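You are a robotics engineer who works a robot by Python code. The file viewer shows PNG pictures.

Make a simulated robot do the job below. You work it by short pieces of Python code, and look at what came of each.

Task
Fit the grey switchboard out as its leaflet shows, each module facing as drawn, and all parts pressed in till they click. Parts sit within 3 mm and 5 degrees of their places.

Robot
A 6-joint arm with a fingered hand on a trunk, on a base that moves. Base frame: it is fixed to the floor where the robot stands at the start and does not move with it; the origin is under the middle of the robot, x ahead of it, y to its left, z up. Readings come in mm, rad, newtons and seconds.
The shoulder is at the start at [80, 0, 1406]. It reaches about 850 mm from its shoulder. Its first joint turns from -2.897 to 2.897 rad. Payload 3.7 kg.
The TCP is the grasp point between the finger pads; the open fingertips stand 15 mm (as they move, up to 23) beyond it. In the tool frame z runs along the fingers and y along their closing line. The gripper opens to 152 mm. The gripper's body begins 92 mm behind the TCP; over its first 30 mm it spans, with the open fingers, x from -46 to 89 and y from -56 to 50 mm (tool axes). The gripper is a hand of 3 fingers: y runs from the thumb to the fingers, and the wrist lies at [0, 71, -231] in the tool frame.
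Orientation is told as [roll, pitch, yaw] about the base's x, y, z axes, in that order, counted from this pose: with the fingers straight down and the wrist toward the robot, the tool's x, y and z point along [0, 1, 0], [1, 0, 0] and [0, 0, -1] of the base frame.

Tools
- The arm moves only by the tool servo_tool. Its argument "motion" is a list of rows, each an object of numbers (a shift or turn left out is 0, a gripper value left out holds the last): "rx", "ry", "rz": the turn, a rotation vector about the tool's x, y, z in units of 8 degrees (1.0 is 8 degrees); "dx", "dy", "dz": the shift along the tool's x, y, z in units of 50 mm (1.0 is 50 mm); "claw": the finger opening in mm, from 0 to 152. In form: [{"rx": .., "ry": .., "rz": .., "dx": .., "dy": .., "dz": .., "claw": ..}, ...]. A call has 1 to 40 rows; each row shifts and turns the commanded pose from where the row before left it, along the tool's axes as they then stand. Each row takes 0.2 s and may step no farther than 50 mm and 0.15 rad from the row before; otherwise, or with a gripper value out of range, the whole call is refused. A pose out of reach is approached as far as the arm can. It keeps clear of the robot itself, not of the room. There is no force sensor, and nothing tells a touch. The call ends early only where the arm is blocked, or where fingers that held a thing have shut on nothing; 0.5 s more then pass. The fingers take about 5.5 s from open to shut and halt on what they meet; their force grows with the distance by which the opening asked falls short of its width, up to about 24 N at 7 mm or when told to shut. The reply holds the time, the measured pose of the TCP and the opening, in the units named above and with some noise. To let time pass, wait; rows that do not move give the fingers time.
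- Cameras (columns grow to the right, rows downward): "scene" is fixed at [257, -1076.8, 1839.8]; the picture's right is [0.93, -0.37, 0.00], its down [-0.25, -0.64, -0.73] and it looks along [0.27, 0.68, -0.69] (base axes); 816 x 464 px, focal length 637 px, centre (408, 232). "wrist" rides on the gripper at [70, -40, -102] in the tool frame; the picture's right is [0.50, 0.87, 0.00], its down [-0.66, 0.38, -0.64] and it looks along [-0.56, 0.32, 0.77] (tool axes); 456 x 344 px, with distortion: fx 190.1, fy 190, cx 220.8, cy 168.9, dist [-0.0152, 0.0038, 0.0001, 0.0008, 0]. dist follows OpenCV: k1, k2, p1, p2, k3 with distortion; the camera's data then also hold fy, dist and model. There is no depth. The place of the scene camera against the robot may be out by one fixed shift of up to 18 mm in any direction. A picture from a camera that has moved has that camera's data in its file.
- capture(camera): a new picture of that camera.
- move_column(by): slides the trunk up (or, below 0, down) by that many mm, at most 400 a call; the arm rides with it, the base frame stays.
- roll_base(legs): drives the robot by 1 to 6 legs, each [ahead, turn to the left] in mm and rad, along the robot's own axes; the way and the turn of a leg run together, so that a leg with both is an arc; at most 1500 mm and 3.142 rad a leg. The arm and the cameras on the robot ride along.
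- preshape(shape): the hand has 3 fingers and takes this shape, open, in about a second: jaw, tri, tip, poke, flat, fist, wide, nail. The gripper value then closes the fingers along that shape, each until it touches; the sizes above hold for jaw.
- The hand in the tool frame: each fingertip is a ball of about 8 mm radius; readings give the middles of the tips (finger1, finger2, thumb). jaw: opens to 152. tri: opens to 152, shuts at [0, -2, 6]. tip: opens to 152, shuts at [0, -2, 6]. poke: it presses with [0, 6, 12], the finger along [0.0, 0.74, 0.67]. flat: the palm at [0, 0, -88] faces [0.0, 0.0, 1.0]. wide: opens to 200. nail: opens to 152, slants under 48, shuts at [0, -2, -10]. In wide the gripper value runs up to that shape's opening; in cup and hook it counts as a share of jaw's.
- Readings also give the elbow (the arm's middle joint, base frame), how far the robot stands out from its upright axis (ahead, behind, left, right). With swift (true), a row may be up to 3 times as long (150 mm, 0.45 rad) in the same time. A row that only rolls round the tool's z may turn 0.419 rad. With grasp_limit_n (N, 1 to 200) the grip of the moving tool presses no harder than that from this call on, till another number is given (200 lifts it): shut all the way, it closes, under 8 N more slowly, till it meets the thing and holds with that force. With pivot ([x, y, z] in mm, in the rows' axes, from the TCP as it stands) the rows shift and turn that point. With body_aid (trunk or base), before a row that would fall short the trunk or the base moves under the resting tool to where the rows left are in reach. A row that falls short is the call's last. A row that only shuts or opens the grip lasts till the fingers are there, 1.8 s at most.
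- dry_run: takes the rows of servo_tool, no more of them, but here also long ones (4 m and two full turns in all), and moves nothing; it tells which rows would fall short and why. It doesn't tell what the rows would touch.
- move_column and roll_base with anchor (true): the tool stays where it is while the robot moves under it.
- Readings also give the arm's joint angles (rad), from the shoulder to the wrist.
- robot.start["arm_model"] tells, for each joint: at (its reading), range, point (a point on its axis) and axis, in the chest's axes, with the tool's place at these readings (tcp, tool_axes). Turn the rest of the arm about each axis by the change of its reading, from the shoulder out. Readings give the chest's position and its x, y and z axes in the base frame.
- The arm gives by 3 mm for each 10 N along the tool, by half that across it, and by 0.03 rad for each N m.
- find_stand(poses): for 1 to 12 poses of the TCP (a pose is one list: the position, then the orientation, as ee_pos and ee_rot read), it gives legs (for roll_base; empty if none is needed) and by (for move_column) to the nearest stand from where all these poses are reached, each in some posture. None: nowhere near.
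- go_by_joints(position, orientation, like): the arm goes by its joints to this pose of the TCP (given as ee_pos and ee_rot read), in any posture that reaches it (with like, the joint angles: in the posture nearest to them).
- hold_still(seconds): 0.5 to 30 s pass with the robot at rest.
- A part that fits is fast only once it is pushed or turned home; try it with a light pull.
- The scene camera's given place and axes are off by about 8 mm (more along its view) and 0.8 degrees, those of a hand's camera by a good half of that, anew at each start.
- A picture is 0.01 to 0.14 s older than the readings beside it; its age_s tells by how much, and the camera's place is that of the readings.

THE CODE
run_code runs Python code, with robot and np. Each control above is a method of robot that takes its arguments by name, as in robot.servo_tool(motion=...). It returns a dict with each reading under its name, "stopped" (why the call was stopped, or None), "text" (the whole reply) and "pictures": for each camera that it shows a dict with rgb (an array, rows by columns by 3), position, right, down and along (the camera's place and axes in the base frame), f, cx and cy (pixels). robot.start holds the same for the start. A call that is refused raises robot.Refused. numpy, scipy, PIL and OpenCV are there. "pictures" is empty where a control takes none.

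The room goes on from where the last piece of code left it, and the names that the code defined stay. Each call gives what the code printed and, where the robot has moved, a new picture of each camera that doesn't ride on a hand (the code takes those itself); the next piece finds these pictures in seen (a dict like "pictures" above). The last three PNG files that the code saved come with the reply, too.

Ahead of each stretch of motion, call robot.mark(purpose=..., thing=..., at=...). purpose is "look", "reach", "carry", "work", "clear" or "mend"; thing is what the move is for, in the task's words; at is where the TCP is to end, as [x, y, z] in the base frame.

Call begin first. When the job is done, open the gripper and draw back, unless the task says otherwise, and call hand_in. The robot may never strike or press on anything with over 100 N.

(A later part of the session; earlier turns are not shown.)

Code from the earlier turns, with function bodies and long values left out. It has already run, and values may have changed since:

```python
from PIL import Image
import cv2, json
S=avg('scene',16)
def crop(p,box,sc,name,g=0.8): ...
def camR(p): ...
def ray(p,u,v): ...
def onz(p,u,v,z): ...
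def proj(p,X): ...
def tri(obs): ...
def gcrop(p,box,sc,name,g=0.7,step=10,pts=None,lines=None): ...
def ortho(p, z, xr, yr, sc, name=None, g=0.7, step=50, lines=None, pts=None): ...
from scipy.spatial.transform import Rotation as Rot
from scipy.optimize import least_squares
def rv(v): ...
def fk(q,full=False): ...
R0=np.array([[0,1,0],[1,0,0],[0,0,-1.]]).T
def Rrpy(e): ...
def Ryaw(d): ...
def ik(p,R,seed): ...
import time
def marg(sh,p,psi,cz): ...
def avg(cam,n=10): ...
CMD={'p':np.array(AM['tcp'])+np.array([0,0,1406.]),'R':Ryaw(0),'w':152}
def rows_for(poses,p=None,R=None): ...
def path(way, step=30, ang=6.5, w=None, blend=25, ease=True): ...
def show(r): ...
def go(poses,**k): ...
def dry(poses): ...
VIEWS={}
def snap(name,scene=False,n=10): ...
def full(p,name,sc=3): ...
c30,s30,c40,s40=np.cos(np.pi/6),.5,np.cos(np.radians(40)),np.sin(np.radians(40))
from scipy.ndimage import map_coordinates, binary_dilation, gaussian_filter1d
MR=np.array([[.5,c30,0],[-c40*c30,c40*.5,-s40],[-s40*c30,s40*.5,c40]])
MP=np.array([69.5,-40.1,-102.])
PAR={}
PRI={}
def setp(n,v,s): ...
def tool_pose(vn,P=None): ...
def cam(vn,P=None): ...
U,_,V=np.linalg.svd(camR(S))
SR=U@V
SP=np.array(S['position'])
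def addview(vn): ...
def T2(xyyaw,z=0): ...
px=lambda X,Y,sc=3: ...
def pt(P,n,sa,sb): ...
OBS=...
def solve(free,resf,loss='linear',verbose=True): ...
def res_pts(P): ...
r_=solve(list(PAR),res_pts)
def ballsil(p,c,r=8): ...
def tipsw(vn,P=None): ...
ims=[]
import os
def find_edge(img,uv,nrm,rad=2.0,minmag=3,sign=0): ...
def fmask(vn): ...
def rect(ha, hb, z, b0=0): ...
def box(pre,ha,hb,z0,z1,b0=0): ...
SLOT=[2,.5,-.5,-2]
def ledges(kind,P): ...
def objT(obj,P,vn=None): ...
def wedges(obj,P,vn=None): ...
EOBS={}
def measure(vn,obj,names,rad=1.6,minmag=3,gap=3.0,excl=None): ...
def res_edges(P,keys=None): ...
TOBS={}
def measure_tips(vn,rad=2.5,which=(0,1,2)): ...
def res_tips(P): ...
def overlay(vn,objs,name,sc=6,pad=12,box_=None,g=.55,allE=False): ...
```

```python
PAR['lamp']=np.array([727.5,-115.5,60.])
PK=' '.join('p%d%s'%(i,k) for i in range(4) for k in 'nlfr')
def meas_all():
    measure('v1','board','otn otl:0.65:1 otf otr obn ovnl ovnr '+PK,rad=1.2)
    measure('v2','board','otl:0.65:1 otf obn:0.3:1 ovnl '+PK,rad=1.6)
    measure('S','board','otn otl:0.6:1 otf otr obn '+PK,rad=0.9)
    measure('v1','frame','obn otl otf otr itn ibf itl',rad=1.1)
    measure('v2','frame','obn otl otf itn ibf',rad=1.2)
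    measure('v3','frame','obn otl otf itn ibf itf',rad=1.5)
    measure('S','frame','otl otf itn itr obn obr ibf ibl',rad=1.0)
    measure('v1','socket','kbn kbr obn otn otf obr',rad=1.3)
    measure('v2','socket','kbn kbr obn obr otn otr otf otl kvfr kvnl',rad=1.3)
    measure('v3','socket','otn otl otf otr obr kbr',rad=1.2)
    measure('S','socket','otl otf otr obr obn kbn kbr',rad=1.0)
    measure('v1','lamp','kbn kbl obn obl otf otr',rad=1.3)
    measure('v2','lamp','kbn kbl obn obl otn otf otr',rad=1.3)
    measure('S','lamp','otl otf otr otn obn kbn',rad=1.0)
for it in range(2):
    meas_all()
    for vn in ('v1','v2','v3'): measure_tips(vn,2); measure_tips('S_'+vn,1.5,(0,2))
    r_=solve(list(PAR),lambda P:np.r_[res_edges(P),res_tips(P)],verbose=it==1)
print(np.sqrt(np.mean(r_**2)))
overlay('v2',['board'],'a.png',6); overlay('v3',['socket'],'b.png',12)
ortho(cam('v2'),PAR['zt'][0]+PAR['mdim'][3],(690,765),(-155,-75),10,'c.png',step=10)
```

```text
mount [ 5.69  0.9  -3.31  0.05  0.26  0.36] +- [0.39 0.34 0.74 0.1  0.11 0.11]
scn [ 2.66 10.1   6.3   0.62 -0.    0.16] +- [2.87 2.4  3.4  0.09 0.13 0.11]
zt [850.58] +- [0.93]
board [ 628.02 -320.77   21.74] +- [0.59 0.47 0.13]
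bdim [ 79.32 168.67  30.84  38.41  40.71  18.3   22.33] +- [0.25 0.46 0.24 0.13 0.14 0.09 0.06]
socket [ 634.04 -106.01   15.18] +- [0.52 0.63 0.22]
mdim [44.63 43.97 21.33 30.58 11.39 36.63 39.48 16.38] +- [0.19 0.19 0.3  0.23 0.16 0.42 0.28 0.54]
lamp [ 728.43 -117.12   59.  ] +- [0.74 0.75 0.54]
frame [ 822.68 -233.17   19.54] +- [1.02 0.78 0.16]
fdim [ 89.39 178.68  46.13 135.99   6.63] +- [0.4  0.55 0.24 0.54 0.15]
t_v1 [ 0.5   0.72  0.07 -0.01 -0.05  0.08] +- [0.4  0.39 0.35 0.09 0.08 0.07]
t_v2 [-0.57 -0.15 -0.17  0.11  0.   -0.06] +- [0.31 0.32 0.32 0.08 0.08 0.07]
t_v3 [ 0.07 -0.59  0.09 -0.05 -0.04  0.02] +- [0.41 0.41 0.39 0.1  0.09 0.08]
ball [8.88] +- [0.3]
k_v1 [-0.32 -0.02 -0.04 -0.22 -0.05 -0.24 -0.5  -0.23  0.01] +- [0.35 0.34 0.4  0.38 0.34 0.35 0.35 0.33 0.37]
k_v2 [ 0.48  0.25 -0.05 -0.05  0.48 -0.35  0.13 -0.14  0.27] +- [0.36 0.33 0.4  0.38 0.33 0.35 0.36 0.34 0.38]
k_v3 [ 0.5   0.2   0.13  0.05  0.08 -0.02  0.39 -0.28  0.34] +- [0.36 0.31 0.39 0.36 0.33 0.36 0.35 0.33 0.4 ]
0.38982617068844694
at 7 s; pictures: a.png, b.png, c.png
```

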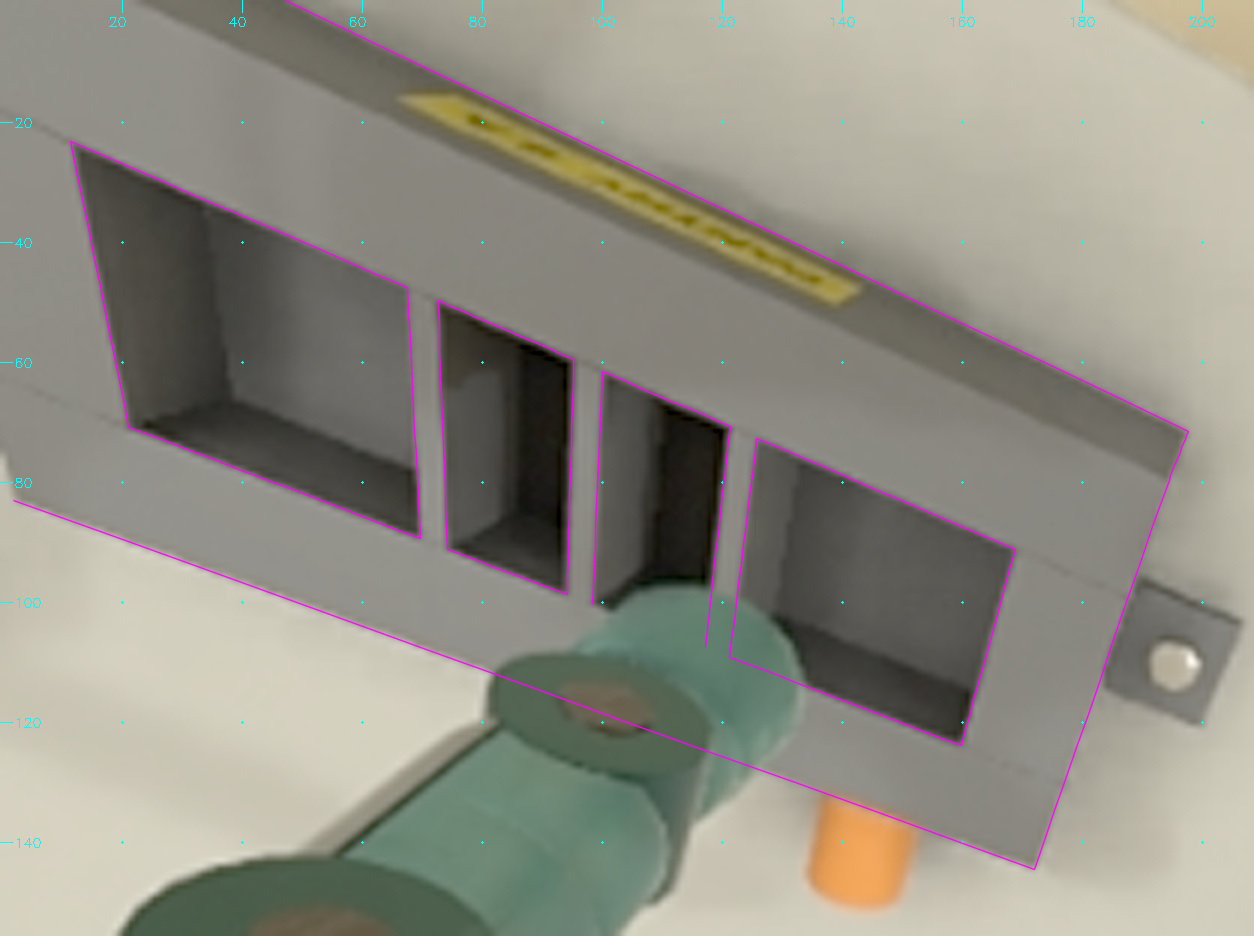

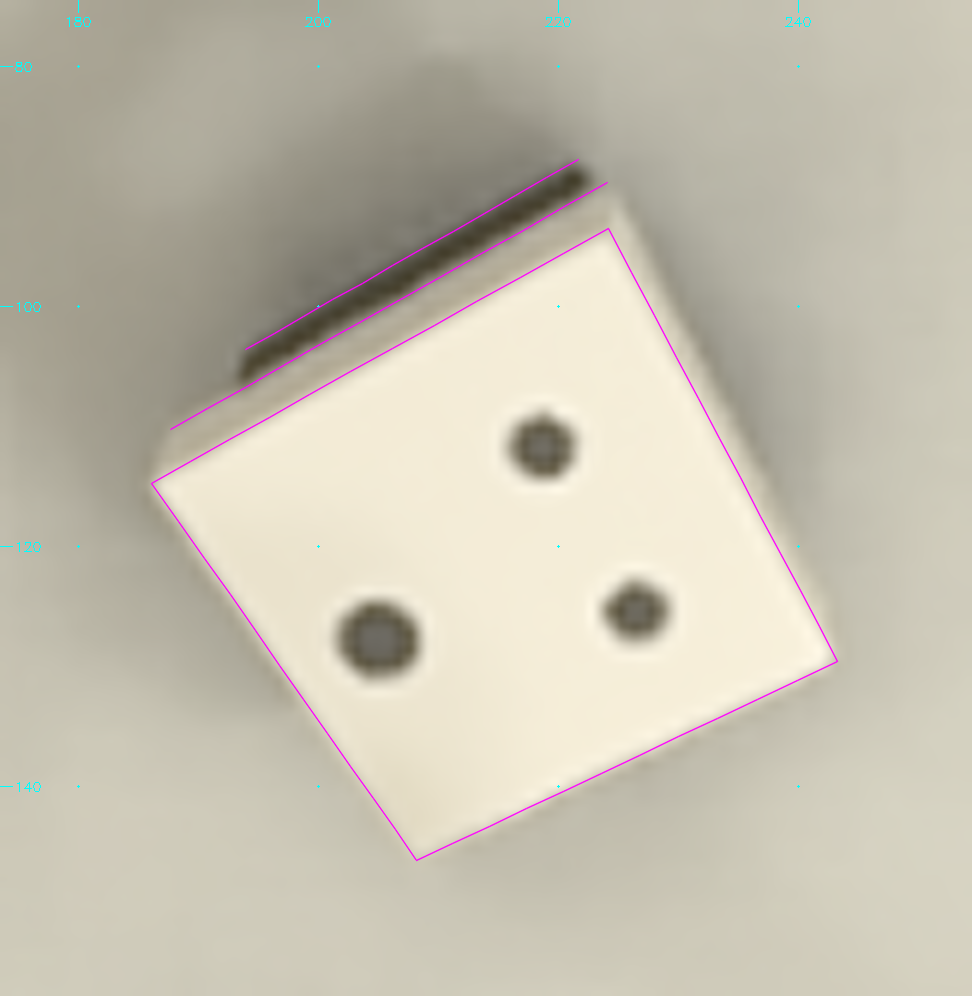

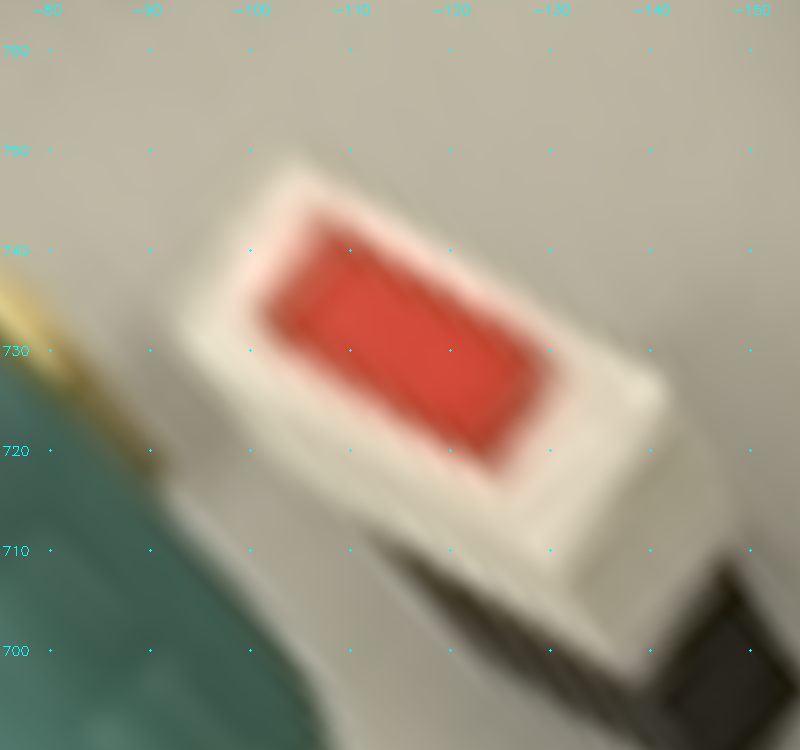

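```python
robot.mark(purpose='reach',thing='socket module',at=[634,-106,882])
r=robot.roll_base(legs=[[62,0],[108.5,-0.597]],anchor=True); show(r); print(r['text'])
```

```text
t 14.3 stop None pos [631.3, -105.8, 962.2] cmd [ 630. -110.  962.] rot [  0.     0.23 136.59] w 91.9 tips [[47.0, 26.7, 6.1], [-47.1, 27.3, 6.3], [-0.1, -54.1, 5.6]] q [-0.635, 0.18, 0.0, 1.815, -0.489, -1.477, -2.417] chest [165.5, -30.5, 1447.6]
time_s: 14.3
ee_pos: [631.3, -105.8, 962.2]
ee_rot: [0.0, 0.004, 2.384]
width: 91.9
shape: jaw
fingertips: [[47.0, 26.7, 6.1], [-47.1, 27.3, 6.3], [-0.1, -54.1, 5.6]]
joint angles: [-0.635, 0.18, 0.0, 1.815, -0.489, -1.477, -2.417]
elbow: [326.1, -69.8, 1116.5]
trunk travel left (down, up): [-806.0, 34.0]
robot x, y, heading: [169.7, -31.0, -0.582]
stands out: [515.0, 268.0, 304.0, 304.0]
chest position: [165.5, -30.5, 1447.6]
chest axes: [[0.834, -0.5518, -0.0001], [0.5518, 0.834, -0.0001], [0.0002, 0.0, 1.0]]
at 14 s; pictures: scene
```

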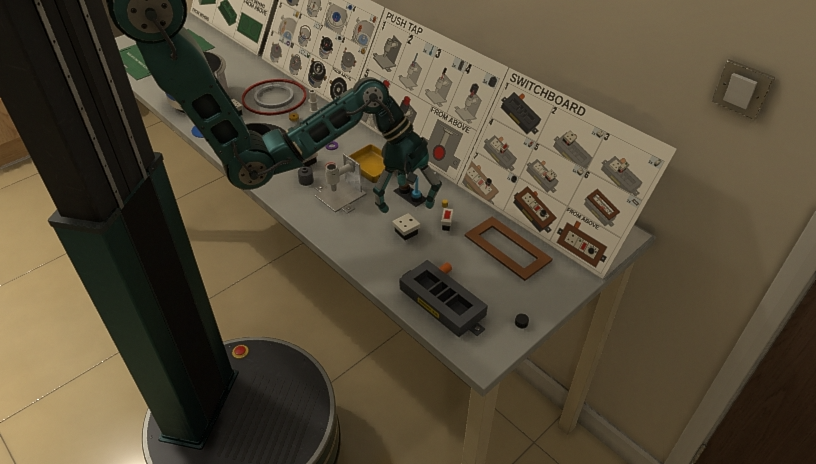

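```python
r=robot.roll_base(legs=[[109,-0.615]],anchor=True); show(r); print(r['text'])
CMD['p']=np.array(r['ee_pos']); CMD['R']=Rrpy(r['ee_rot'])
v=snap('v4',True); addview('v4')
overlay('v4',['socket','frame'],'a.png',5)
print(robot.dry_run(motion=[{'dx':0}])['text'])
```

```text
t 20.0 stop None pos [632.3, -108.7, 961.9] cmd [ 630. -110.  962.] rot [  0.06   0.4  136.31] w 91.9 tips [[47.0, 26.7, 6.1], [-47.1, 27.3, 6.3], [-0.1, -54.1, 5.6]] q [-1.593, 0.168, 0.0, 1.827, -0.637, -1.648, -2.154] chest [234.3, -114.1, 1445.0]
time_s: 20.0
ee_pos: [632.3, -108.7, 961.9]
ee_rot: [0.001, 0.007, 2.379]
width: 91.9
shape: jaw
fingertips: [[47.0, 26.7, 6.1], [-47.1, 27.3, 6.3], [-0.1, -54.1, 5.6]]
joint angles: [-1.593, 0.168, 0.0, 1.827, -0.637, -1.648, -2.154]
elbow: [346.3, -152.8, 1114.7]
trunk travel left (down, up): [-806.0, 34.0]
robot x, y, heading: [234.2, -117.0, -1.204]
stands out: [268.0, 268.0, 430.0, 304.0]
chest position: [234.3, -114.1, 1445.0]
chest axes: [[0.3614, -0.9324, 0.0001], [0.9324, 0.3614, -0.0002], [0.0001, 0.0002, 1.0]]
every row is in reach
fingertips at the last pose, as now bent (base frame): [[580.0, -123.0, 955.0], [645.0, -55.0, 955.0], [671.0, -145.0, 956.0]]
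at 20 s; pictures: scene, a.png
```

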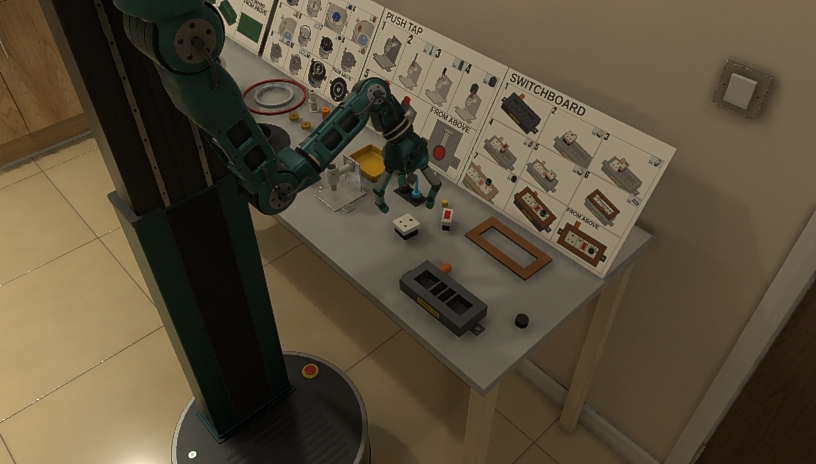

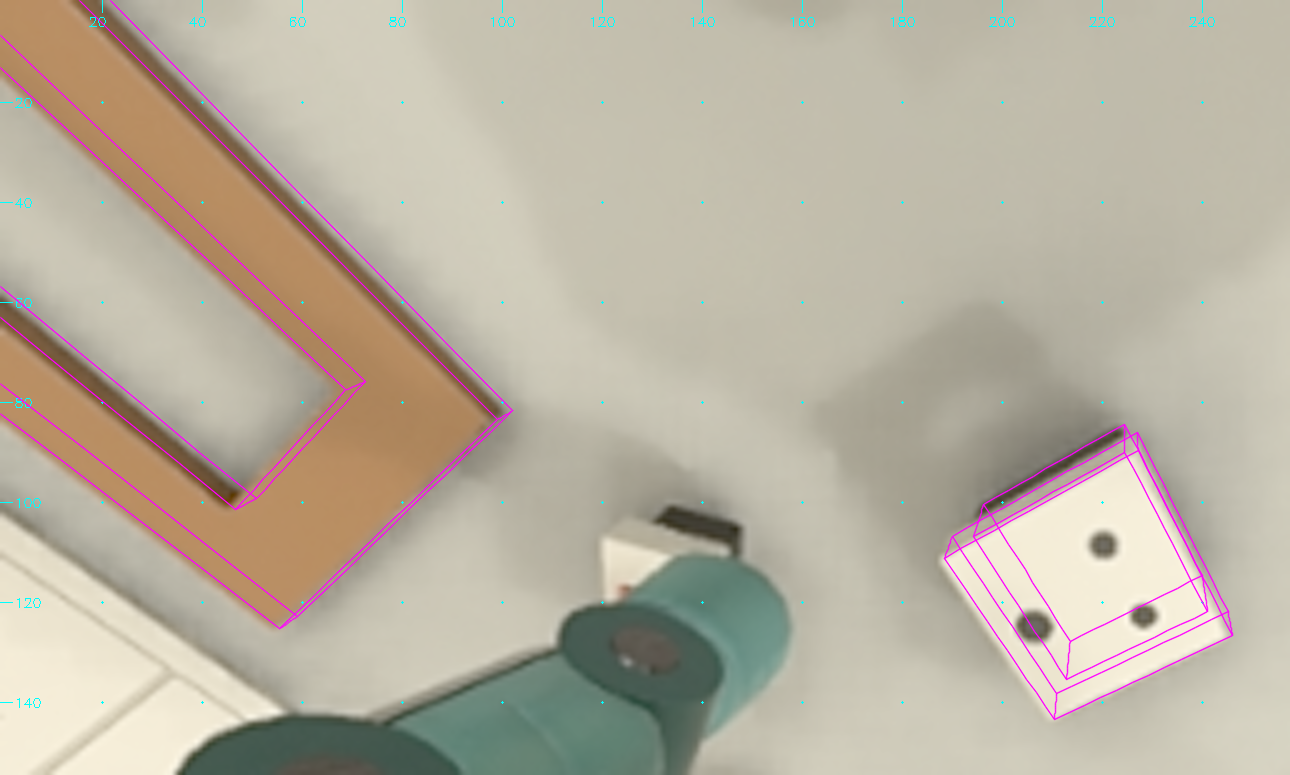

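```python
CMD['p']=np.array([632.1,-108.1,961.7]); CMD['R']=Rrpy(np.radians([0.05,0.25,136.3]))
def dirv(d): return np.array([np.cos(np.radians(d)),np.sin(np.radians(d)),0])
sx=PAR['socket']; g=np.array([sx[0],sx[1],883.0])-3.5*dirv(sx[2])
robot.mark(purpose='reach',thing='socket module',at=g.tolist())
r=go(path([(g,sx[2]+120)],step=20,w=74))
v=snap('v5',True); addview('v5')
overlay('v5',['socket'],'a.png',6,box_=(120,100,320,240))
```

```text
t 21.6 stop None pos [631.7, -105.1, 882.6] cmd [ 630.66 -106.92  883.  ] rot [  0.23   0.23 135.45] w 73.0 tips [[38.7, 21.7, 5.7], [-39.3, 22.3, 6.0], [0.0, -45.0, 6.0]] q [-1.599, 0.138, 0.0, 1.569, -0.649, -1.431, -1.965] chest [234.3, -114.3, 1445.0]
at 22 s; pictures: scene, a.png
```

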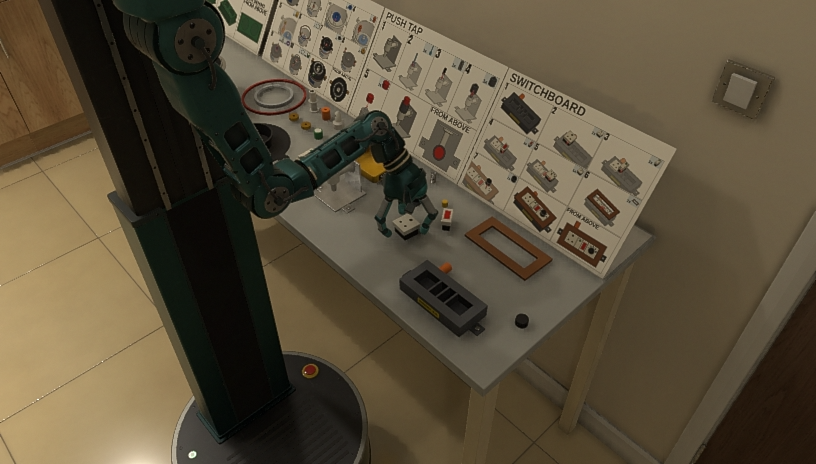

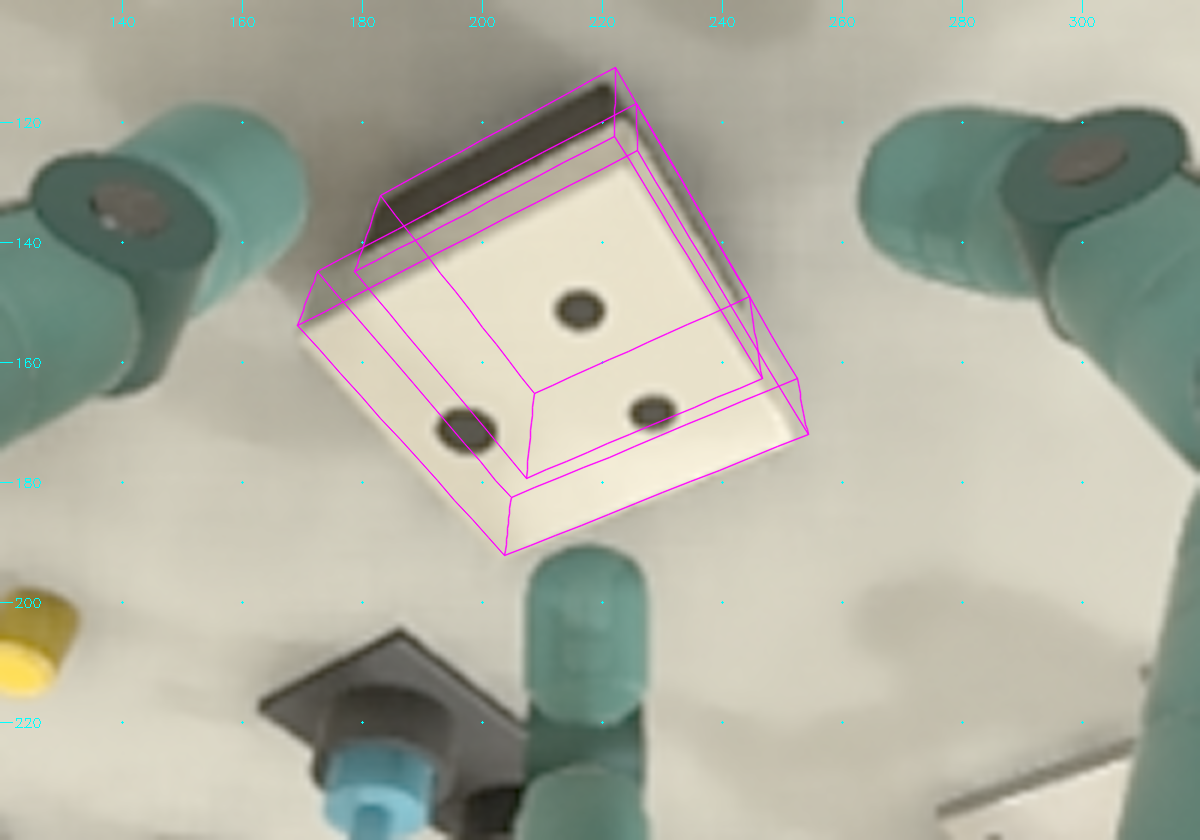

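```python
setp('st1',[0,0,0,0],[1.5,1.5,.5,.15]); VIEWS['v4']['st']='st1'; VIEWS['v5']['st']='st1'; CUR={'st':'st1'}
PIV=np.array([630,-250,0.])
def tool_pose(vn,P=None):
    P=P or PAR; v=VIEWS[vn]; e=P['t_'+vn]
    if 'R_' not in v: v['R_']=Rrpy(v['r']['ee_rot'])
    t,R=np.array(v['r']['ee_pos'])+e[:3], rv(np.radians(e[3:]))@v['R_']
    if 'st' in v:
        s=P[v['st']]; Rz=rv([0,0,np.radians(s[3])]); t=PIV+Rz@(t-PIV)+s[:3]; R=Rz@R
    return t,R
def view(name,scene=True):
    v=snap(name,scene); v['st']=CUR['st']; addview(name); return v
def refit(extra=(),verbose=('mount','zt','board')):
    vs={k[0][2:] if k[0].startswith('S_') else k[0] for k in EOBS}|{k[2:] if k.startswith('S_') else k for k in TOBS}
    free=[k for k in PAR if not(k[:2] in('t_','k_') and k[2:] not in vs) and k[:2]!='k_']
    r_=solve(free,lambda P:np.r_[res_edges(P),res_tips(P)],verbose=False)
    for k in tuple(verbose)+tuple(extra): print(k,PAR[k])
    print('rms',np.sqrt(np.mean(r_**2)))
measure('v4','frame','otl otf itn',rad=2); measure('v4','socket','otn otl otf otr',rad=1.8); measure('v5','socket','otn otl otf otr',rad=2.5)
solve(['st1','t_v4','t_v5'],lambda P:res_edges(P,[k for k in EOBS if k[0] in('v4','v5')]))
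measure('v4','frame','obn otl otf itn ibf itf',rad=1.2); measure('v4','socket','otn otl otf otr obr kbr',rad=1.2); measure('v5','socket','otn otl otf otr obr kbr kvfr',rad=1.2)
measure_tips('v5',2); measure_tips('v4',2)
t0=time.time(); refit(('st1','socket','mdim','t_v4','t_v5','ball')); print(time.time()-t0)
def local(obj,X,vn=None):
    T=objT(obj,PAR,vn); o=T([0,0,0]); R=(T(np.eye(3))-o).T; return (np.array(X)-o)@R
print(local('socket',tool_pose('v5')[0]),local('socket',tipsw('v5')))
```

```text
st1 [-1.02 -1.    0.4   0.02] +- [0.42 0.37 0.32 0.09]
t_v4 [ 0.16  0.73 -0.38  0.08  0.14 -0.01] +- [0.36 0.37 0.35 0.09 0.07 0.09]
t_v5 [-0.27 -0.84  0.77  0.1   0.05  0.01] +- [0.36 0.37 0.34 0.11 0.11 0.11]
mount [ 5.39  0.87 -3.06  0.12  0.22  0.38]
zt [849.76]
board [ 628.75 -320.6    21.78]
st1 [-0.93 -0.82  0.32 -0.  ]
socket [ 634.63 -105.25   15.27]
mdim [44.65 44.02 21.33 30.74 11.57 36.61 39.65 16.42]
t_v4 [ 0.19  0.81 -0.41  0.04  0.05 -0.01]
t_v5 [-0.29 -0.9   0.73  0.08 -0.02 -0.01]
ball [8.85]
rms 0.39990462304663316
8.390824317932129
[-4.41 -0.42 33.89] [[-48.78  -1.13  28.23]
 [ 18.36  38.58  27.71]
 [ 18.19 -39.36  28.04]]
at 22 s; pictures: none, as the robot has not moved
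```

```python
p=CMD['p']+[0,0,-2.2]
r=go([(p,CMD['R'],66),(p,CMD['R'],0)],grasp_limit_n=14)
v=view('v6'); print(r['text'])
overlay('v6',['socket'],'a.png',6,box_=(120,100,320,240))
print(local('socket',tool_pose('v6')[0]),local('socket',tipsw('v6')))
```

```text
t 25.1 stop None pos [631.3, -106.1, 881.6] cmd [ 630.66 -106.92  880.8 ] rot [  0.11   0.23 135.45] w 36.7 tips [[3.2, 2.2, 4.2], [-29.1, 17.3, 6.3], [0.2, -31.2, 5.7]] q [-1.599, 0.138, 0.0, 1.56, -0.651, -1.424, -1.958] chest [234.3, -114.3, 1445.0]
time_s: 25.1
ee_pos: [631.3, -106.1, 881.6]
ee_rot: [0.002, 0.004, 2.364]
width: 36.7
shape: jaw
fingertips: [[3.2, 2.2, 4.2], [-29.1, 17.3, 6.3], [0.2, -31.2, 5.7]]
joint angles: [-1.599, 0.138, 0.0, 1.56, -0.651, -1.424, -1.958]
elbow: [335.9, -159.3, 1112.2]
joints allow a turn about the tool's z of: [1.047, -0.873]
trunk travel left (down, up): [-806.0, 34.0]
robot x, y, heading: [234.2, -117.0, -1.204]
stands out: [268.0, 268.0, 426.0, 304.0]
chest position: [234.3, -114.3, 1445.0]
chest axes: [[0.3621, -0.9322, 0.0], [0.9322, 0.3621, -0.0001], [0.0001, 0.0001, 1.0]]
[-4.54 -0.49 32.16] [[ -8.42  -0.21  27.96]
 [ 11.92  29.07  25.73]
 [ 10.97 -27.59  26.58]]
at 25 s; pictures: scene, a.png
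```

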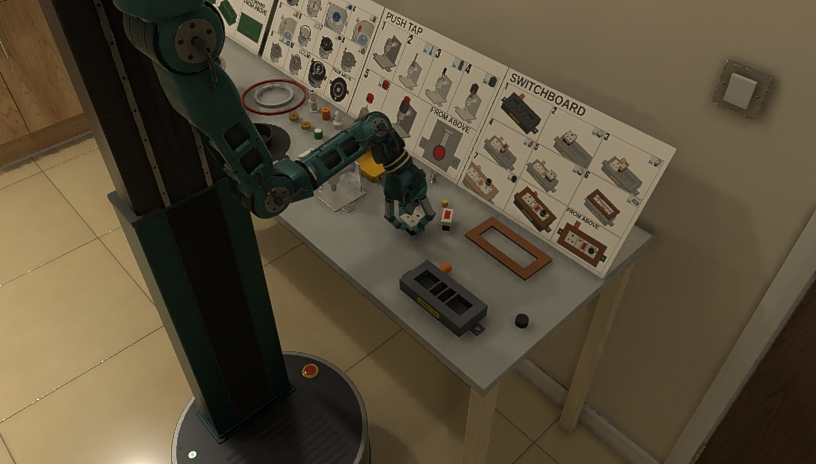

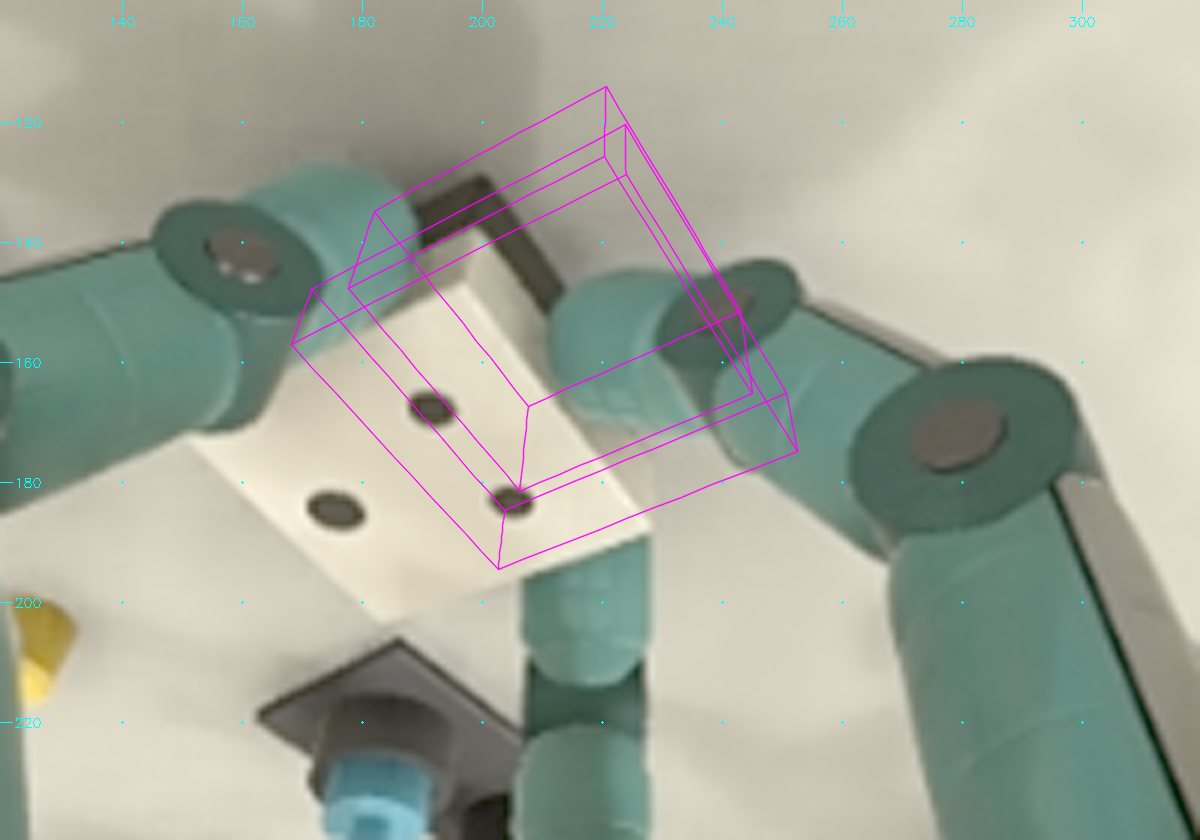

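```python
def to_hand(vn,t,R):
    tp,Rt=tool_pose(vn); Rh=Rt@R0.T
    return np.r_[Rh.T@(t-tp),Rot.from_matrix(Rh.T@R).as_euler('xyz',degrees=True)]
def wpose(obj,vn=None):
    T=objT(obj,PAR,vn); o=T([0,0,0]); R=(T(np.eye(3))-o).T; return o,R
def fit_pts(vn,obj,L,uv):
    solve([obj],lambda P:((proj(cam(vn,P),objT(obj,P,vn)(L))-np.array(uv))/.5).ravel(),verbose=False)
def cpx(X,Y,box,sc): return ((X+.5)/sc-.5+box[0],(Y+.5)/sc-.5+box[1])
o,R=wpose('socket'); setp('socket@h',to_hand('v6',o+20*R[:,0],R),[10,10,10,10,10,10])
m=PAR['mdim']; bx=(120,100)
fit_pts('v6','socket@h',[(-m[0]/2,-m[1]/2,m[3]),(-m[0]/2,m[1]/2,m[3]),(m[0]/2,m[1]/2,m[3]),(-m[0]/2,-m[1]/2,m[3]-m[4]),(-m[5]/2,-m[6]/2,0)],[cpx(*q,bx,6) for q in [(463,281),(655,528),(385,625),(475,226),(484,174)]])
def fit(vn,obj,names,rads=(1.8,1.1),others=(),**k):
    for i,rad in enumerate(rads):
        measure(vn,obj,names,rad=rad,**k); r_=solve([obj],lambda P:res_edges(P,[(vn,obj)]+list(others)),verbose=i==len(rads)-1)
    print('rms',np.sqrt(np.mean(r_**2)),{n:len(a) for n,a in EOBS[(vn,obj)].items()})
SE='otn otl otf otr obn obr kbn kbr ovnr'
fit('v6','socket@h',SE,gap=2)
o,R=wpose('socket@h','v6'); print(o,Rot.from_matrix(R).as_euler('xyz',degrees=True)); print(local('socket@h',tipsw('v6'),'v6'))
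overlay('v6',['socket@h'],'a.png',10)
```

```text
socket@h [ -10.27  -21.16  -30.32    0.16    3.48 -120.21] +- [0.11 0.22 0.22 0.19 0.18 0.17]
rms 0.4494227987132594 {'otn': 22, 'otl': 8, 'otf': 21, 'otr': 5, 'obn': 9, 'obr': 3, 'kbn': 10, 'kbr': 5, 'ovnr': 2}
[652.58 -99.18 851.61] [-0.1   3.46 15.22]
[[-28.86  -1.41  24.41]
 [ -8.45  27.89  23.47]
 [ -9.4  -28.77  24.17]]
at 25 s; pictures: a.png
```

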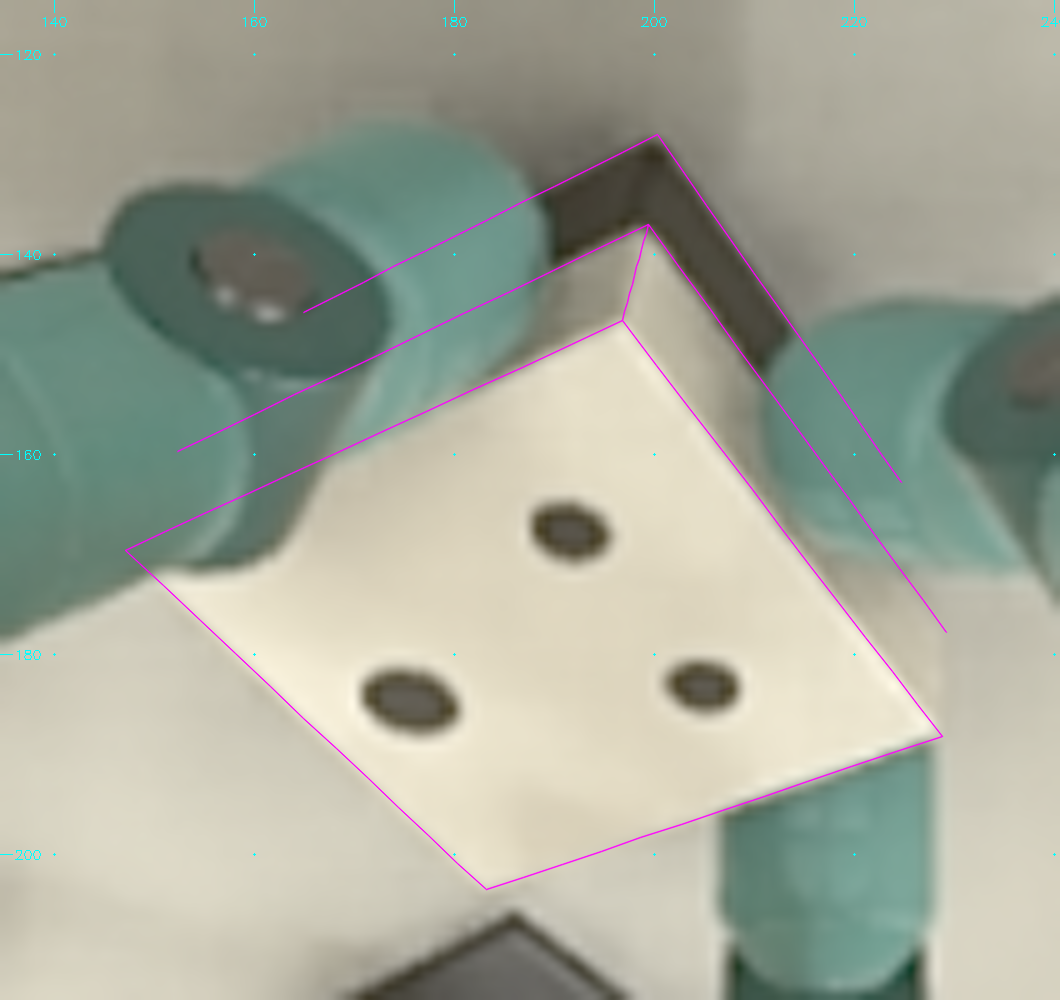

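```python
def slot(i,h=0,board='board'):
    b=PAR['bdim']; return T2(PAR[board],PAR['zt'][0])([0,(SLOT[i] if i is not None else 0)*b[6],b[2]+h]), rv([0,0,np.radians(PAR[board][2])])
def tool_for(obj,t,R):
    x=PAR[obj]; Ro=Rot.from_euler('xyz',x[3:],degrees=True).as_matrix(); Rh=R@Ro.T
    return t-Rh@x[:3], Rh@R0
tp,TR=tool_for('socket@h',*slot(0,12))
robot.mark(purpose='carry',thing='socket module',at=(tp-[0,0,24]).tolist())
ps=path([(CMD['p']+[0,0,52],CMD['R']),(tp+[0,0,14],TR),(tp,TR)],step=26,blend=22); dry(ps)
r=go(ps)
v=view('v7')
del EOBS[('v6','socket@h')]
overlay('v7',['socket@h','board'],'a.png',4,box_=(60,0,400,280))
```

```text
11 every row is in reach
fingertips at the last pose, as now bent (base frame): [[587.0, -291.0, 917.0], [595.0, -256.0, 916.0], [615.0, -309.0, 917.0]]
t 27.7 stop None pos [588.5, -288.9, 922.7] cmd [ 589.32 -289.96  921.54] rot [ -2.64   2.06 142.09] w 37.4 tips [[3.2, 2.2, 4.2], [-30.0, 15.6, 4.7], [0.1, -31.1, 5.0]] q [-0.976, -0.089, 0.0, 1.97, -0.274, -1.196, -2.677] chest [234.4, -114.2, 1445.0]
at 28 s; pictures: scene, a.png
```

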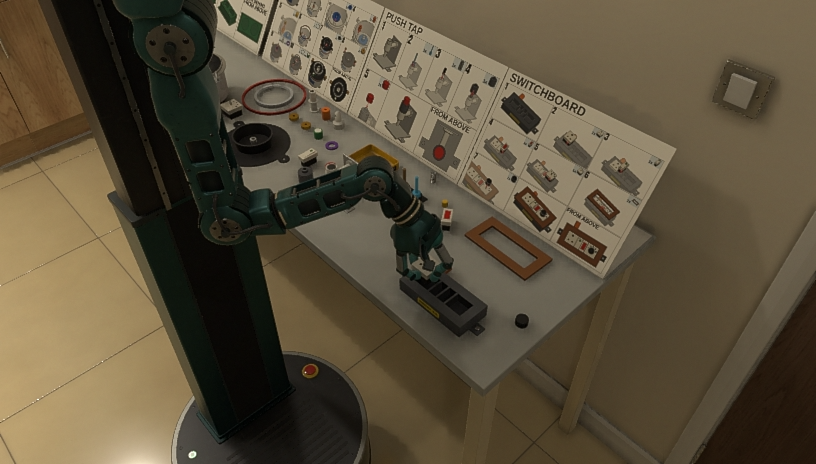

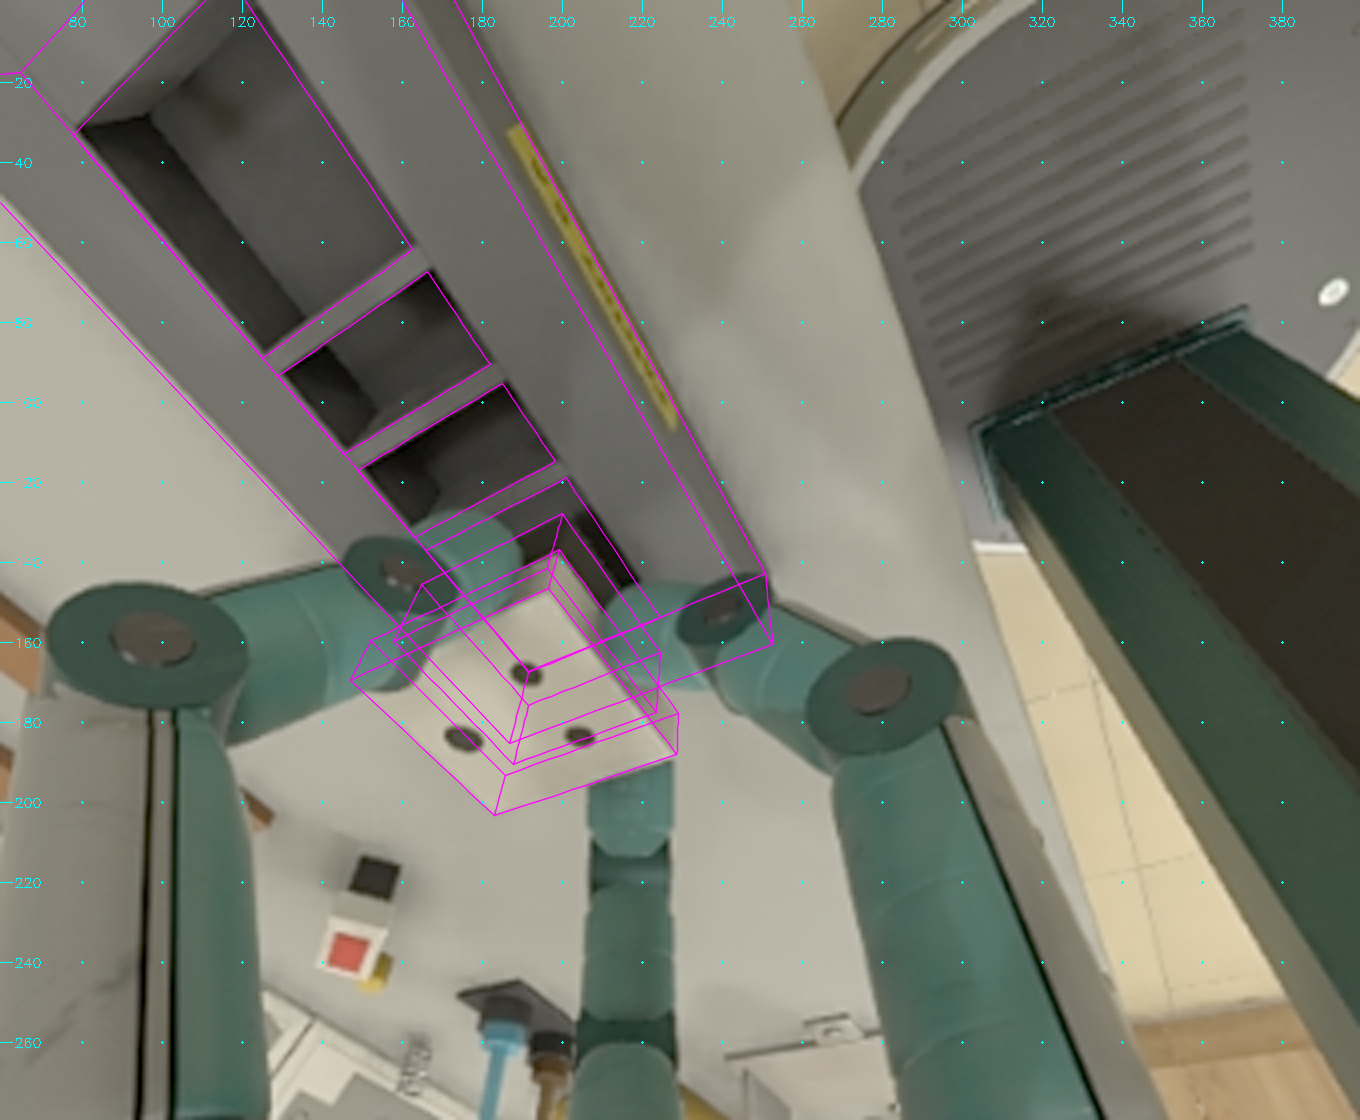

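```python
def objmask(vn,objs,dil=3):
    p=cam(vn); m=np.zeros(p['rgb'].shape[:2],np.uint8)
    for obj in objs:
        E=wedges(obj,PAR,vn)
        for pre in 'ok':
            X=[e for n,e in E.items() if n[0]==pre]
            if X: cv2.fillConvexPoly(m,cv2.convexHull(np.round(proj(p,np.vstack(X))).astype(np.int32)),1)
    return binary_dilation(m,iterations=dil)
def rel(obj,vn,i):
    o,R=wpose(obj,vn); t,Rb=slot(i); d=Rb.T@(o-t); e=Rot.from_matrix(Rb.T@R).as_euler('xyz',degrees=True)
    print(obj,'in slot frame: a,b,z',d,'rpy',e); return d,e
def fit_board(vn,names,held,rads=(2,1.1)):
    for rad in rads:
        measure(vn,'board',names,rad=rad,minmag=2,excl=objmask(vn,held)); r_=solve(['t_'+vn],lambda P:res_edges(P,[(vn,'board')]),verbose=rad==rads[-1])
    print('board rms',np.sqrt(np.mean(r_**2)))
BE='otf obn:0.75:1 otn:0.75:1 p0r p0n '+' '.join('p%d%s'%(i,k) for i in (1,2,3) for k in 'nlfr')
fit_board('v7',BE,['socket@h'])
x0=PAR['socket@h'].copy()
fit('v7','socket@h','otn otl otf otr obn obr ovnr',gap=2); print('change',PAR['socket@h']-x0)
measure('v6','socket@h',SE,rad=1.1,gap=2)
measure('v7','lamp','kbn obn otn otl otr otf:0.5:1',rad=1.3)
refit(('st1','socket@h','mdim','bdim','t_v7'))
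rel('socket@h','v7',0)
overlay('v7',['socket@h','board'],'a.png',8,box_=(120,70,270,215),g=.45)
```

```text
t_v7 [ 1.45  0.86 -0.89  0.04  0.02  0.1 ] +- [0.07 0.1  0.15 0.09 0.08 0.05]
board rms 0.2997463644139659
socket@h [  -9.76  -21.97  -31.64    0.24    4.62 -120.38] +- [0.2  0.57 0.49 0.29 0.39 0.18]
rms 0.5335665683142156 {'otn': 19, 'otl': 9, 'otf': 17, 'otr': 4, 'obn': 9, 'obr': 3, 'ovnr': 3}
change [ 0.51 -0.82 -1.33  0.08  1.14 -0.17]
mount [ 5.46  0.91 -3.13  0.11  0.26  0.34]
zt [849.46]
board [ 628.78 -320.84   21.71]
st1 [-0.26 -0.52  0.03  0.05]
socket@h [ -10.28  -21.23  -30.77   -0.1     4.23 -120.52]
mdim [44.69 44.1  21.43 30.82 11.47 36.71 39.66 16.2 ]
bdim [ 79.57 169.35  31.11  38.66  40.85  18.39  22.44]
t_v7 [ 0.7   0.38 -0.53  0.05 -0.01 -0.01]
rms 0.42996126319943867
socket@h in slot frame: a,b,z [ 0.02  1.06 12.28] rpy [-0.5   0.89 -0.07]
at 28 s; pictures: a.png
```

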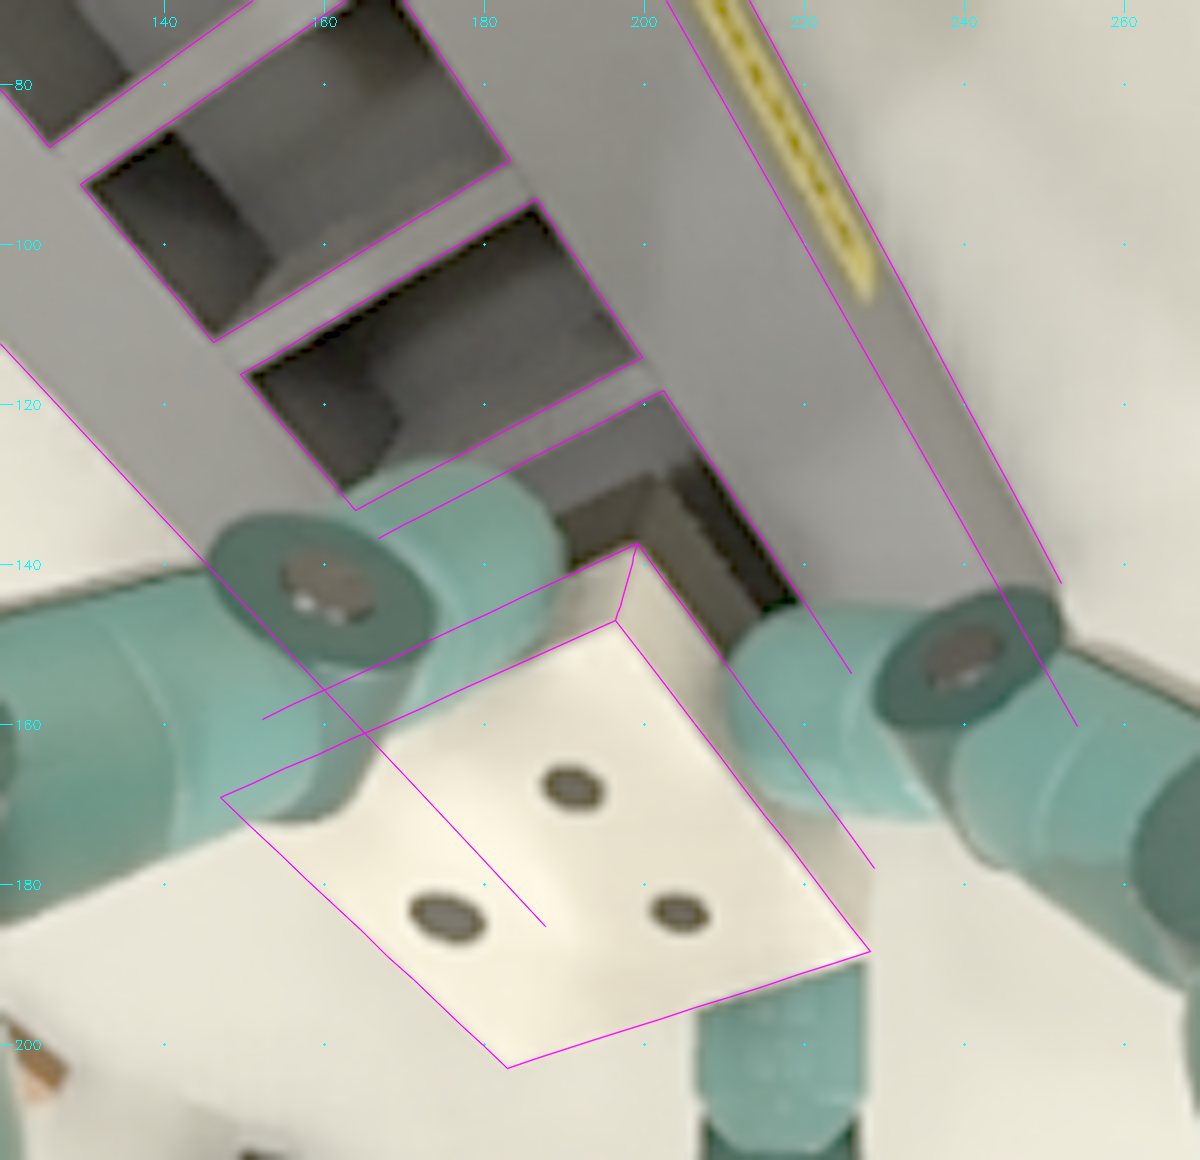

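```python
def corrected(obj,vn,i,h,da=0,db=0,rot=1.0,tgt=None):
    # commanded pose that brings the held part from where it is seen to the slot at height h
    o,R=wpose(obj,vn); t,Rb=tgt if tgt is not None else slot(i,h); t=t+Rb@np.array([da,db,0])
    dR=rv(Rot.from_matrix(Rb@R.T).as_rotvec()*rot); tp,Rt=tool_pose(vn)
    return CMD['p']+(t+dR@(tp-o)-tp), dR@CMD['R']
tp,TR=corrected('socket@h','v7',0,2.5,rot=.7)
r=go(path([(tp,TR)],step=6)); v=view('v8')
fit_board('v8',BE.replace('p0r p0n ',''),['socket@h'])
fit('v8','socket@h','otn otl otf otr obn obr ovnr',gap=2,others=[('v7','socket@h'),('v6','socket@h')]); rel('socket@h','v8',0)
overlay('v8',['socket@h','board'],'a.png',8,box_=(120,70,270,215),g=.45)
```

```text
t 28.5 stop None pos [590.4, -289.9, 911.8] cmd [ 589.47 -291.26  911.47] rot [ -3.44   1.95 141.92] w 37.1 tips [[3.2, 2.2, 4.2], [-30.0, 15.6, 4.7], [0.1, -31.1, 5.0]] q [-0.962, -0.089, 0.0, 1.936, -0.257, -1.155, -2.677] chest [234.3, -114.4, 1445.0]
t_v8 [ 0.43  0.3   0.52 -0.04  0.02  0.15] +- [0.07 0.09 0.16 0.09 0.08 0.05]
board rms 0.28516779784924123
socket@h [ -10.33  -21.39  -30.81   -0.14    3.79 -120.46] +- [0.09 0.19 0.18 0.15 0.16 0.11]
rms 0.7121219042224975 {'otn': 19, 'otl': 9, 'otf': 20, 'otr': 3, 'obn': 9, 'obr': 3, 'ovnr': 2}
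socket@h in slot frame: a,b,z [ 1.61 -0.28  2.66] rpy [-0.11 -0.13  0.  ]
at 29 s; pictures: scene, a.png
```

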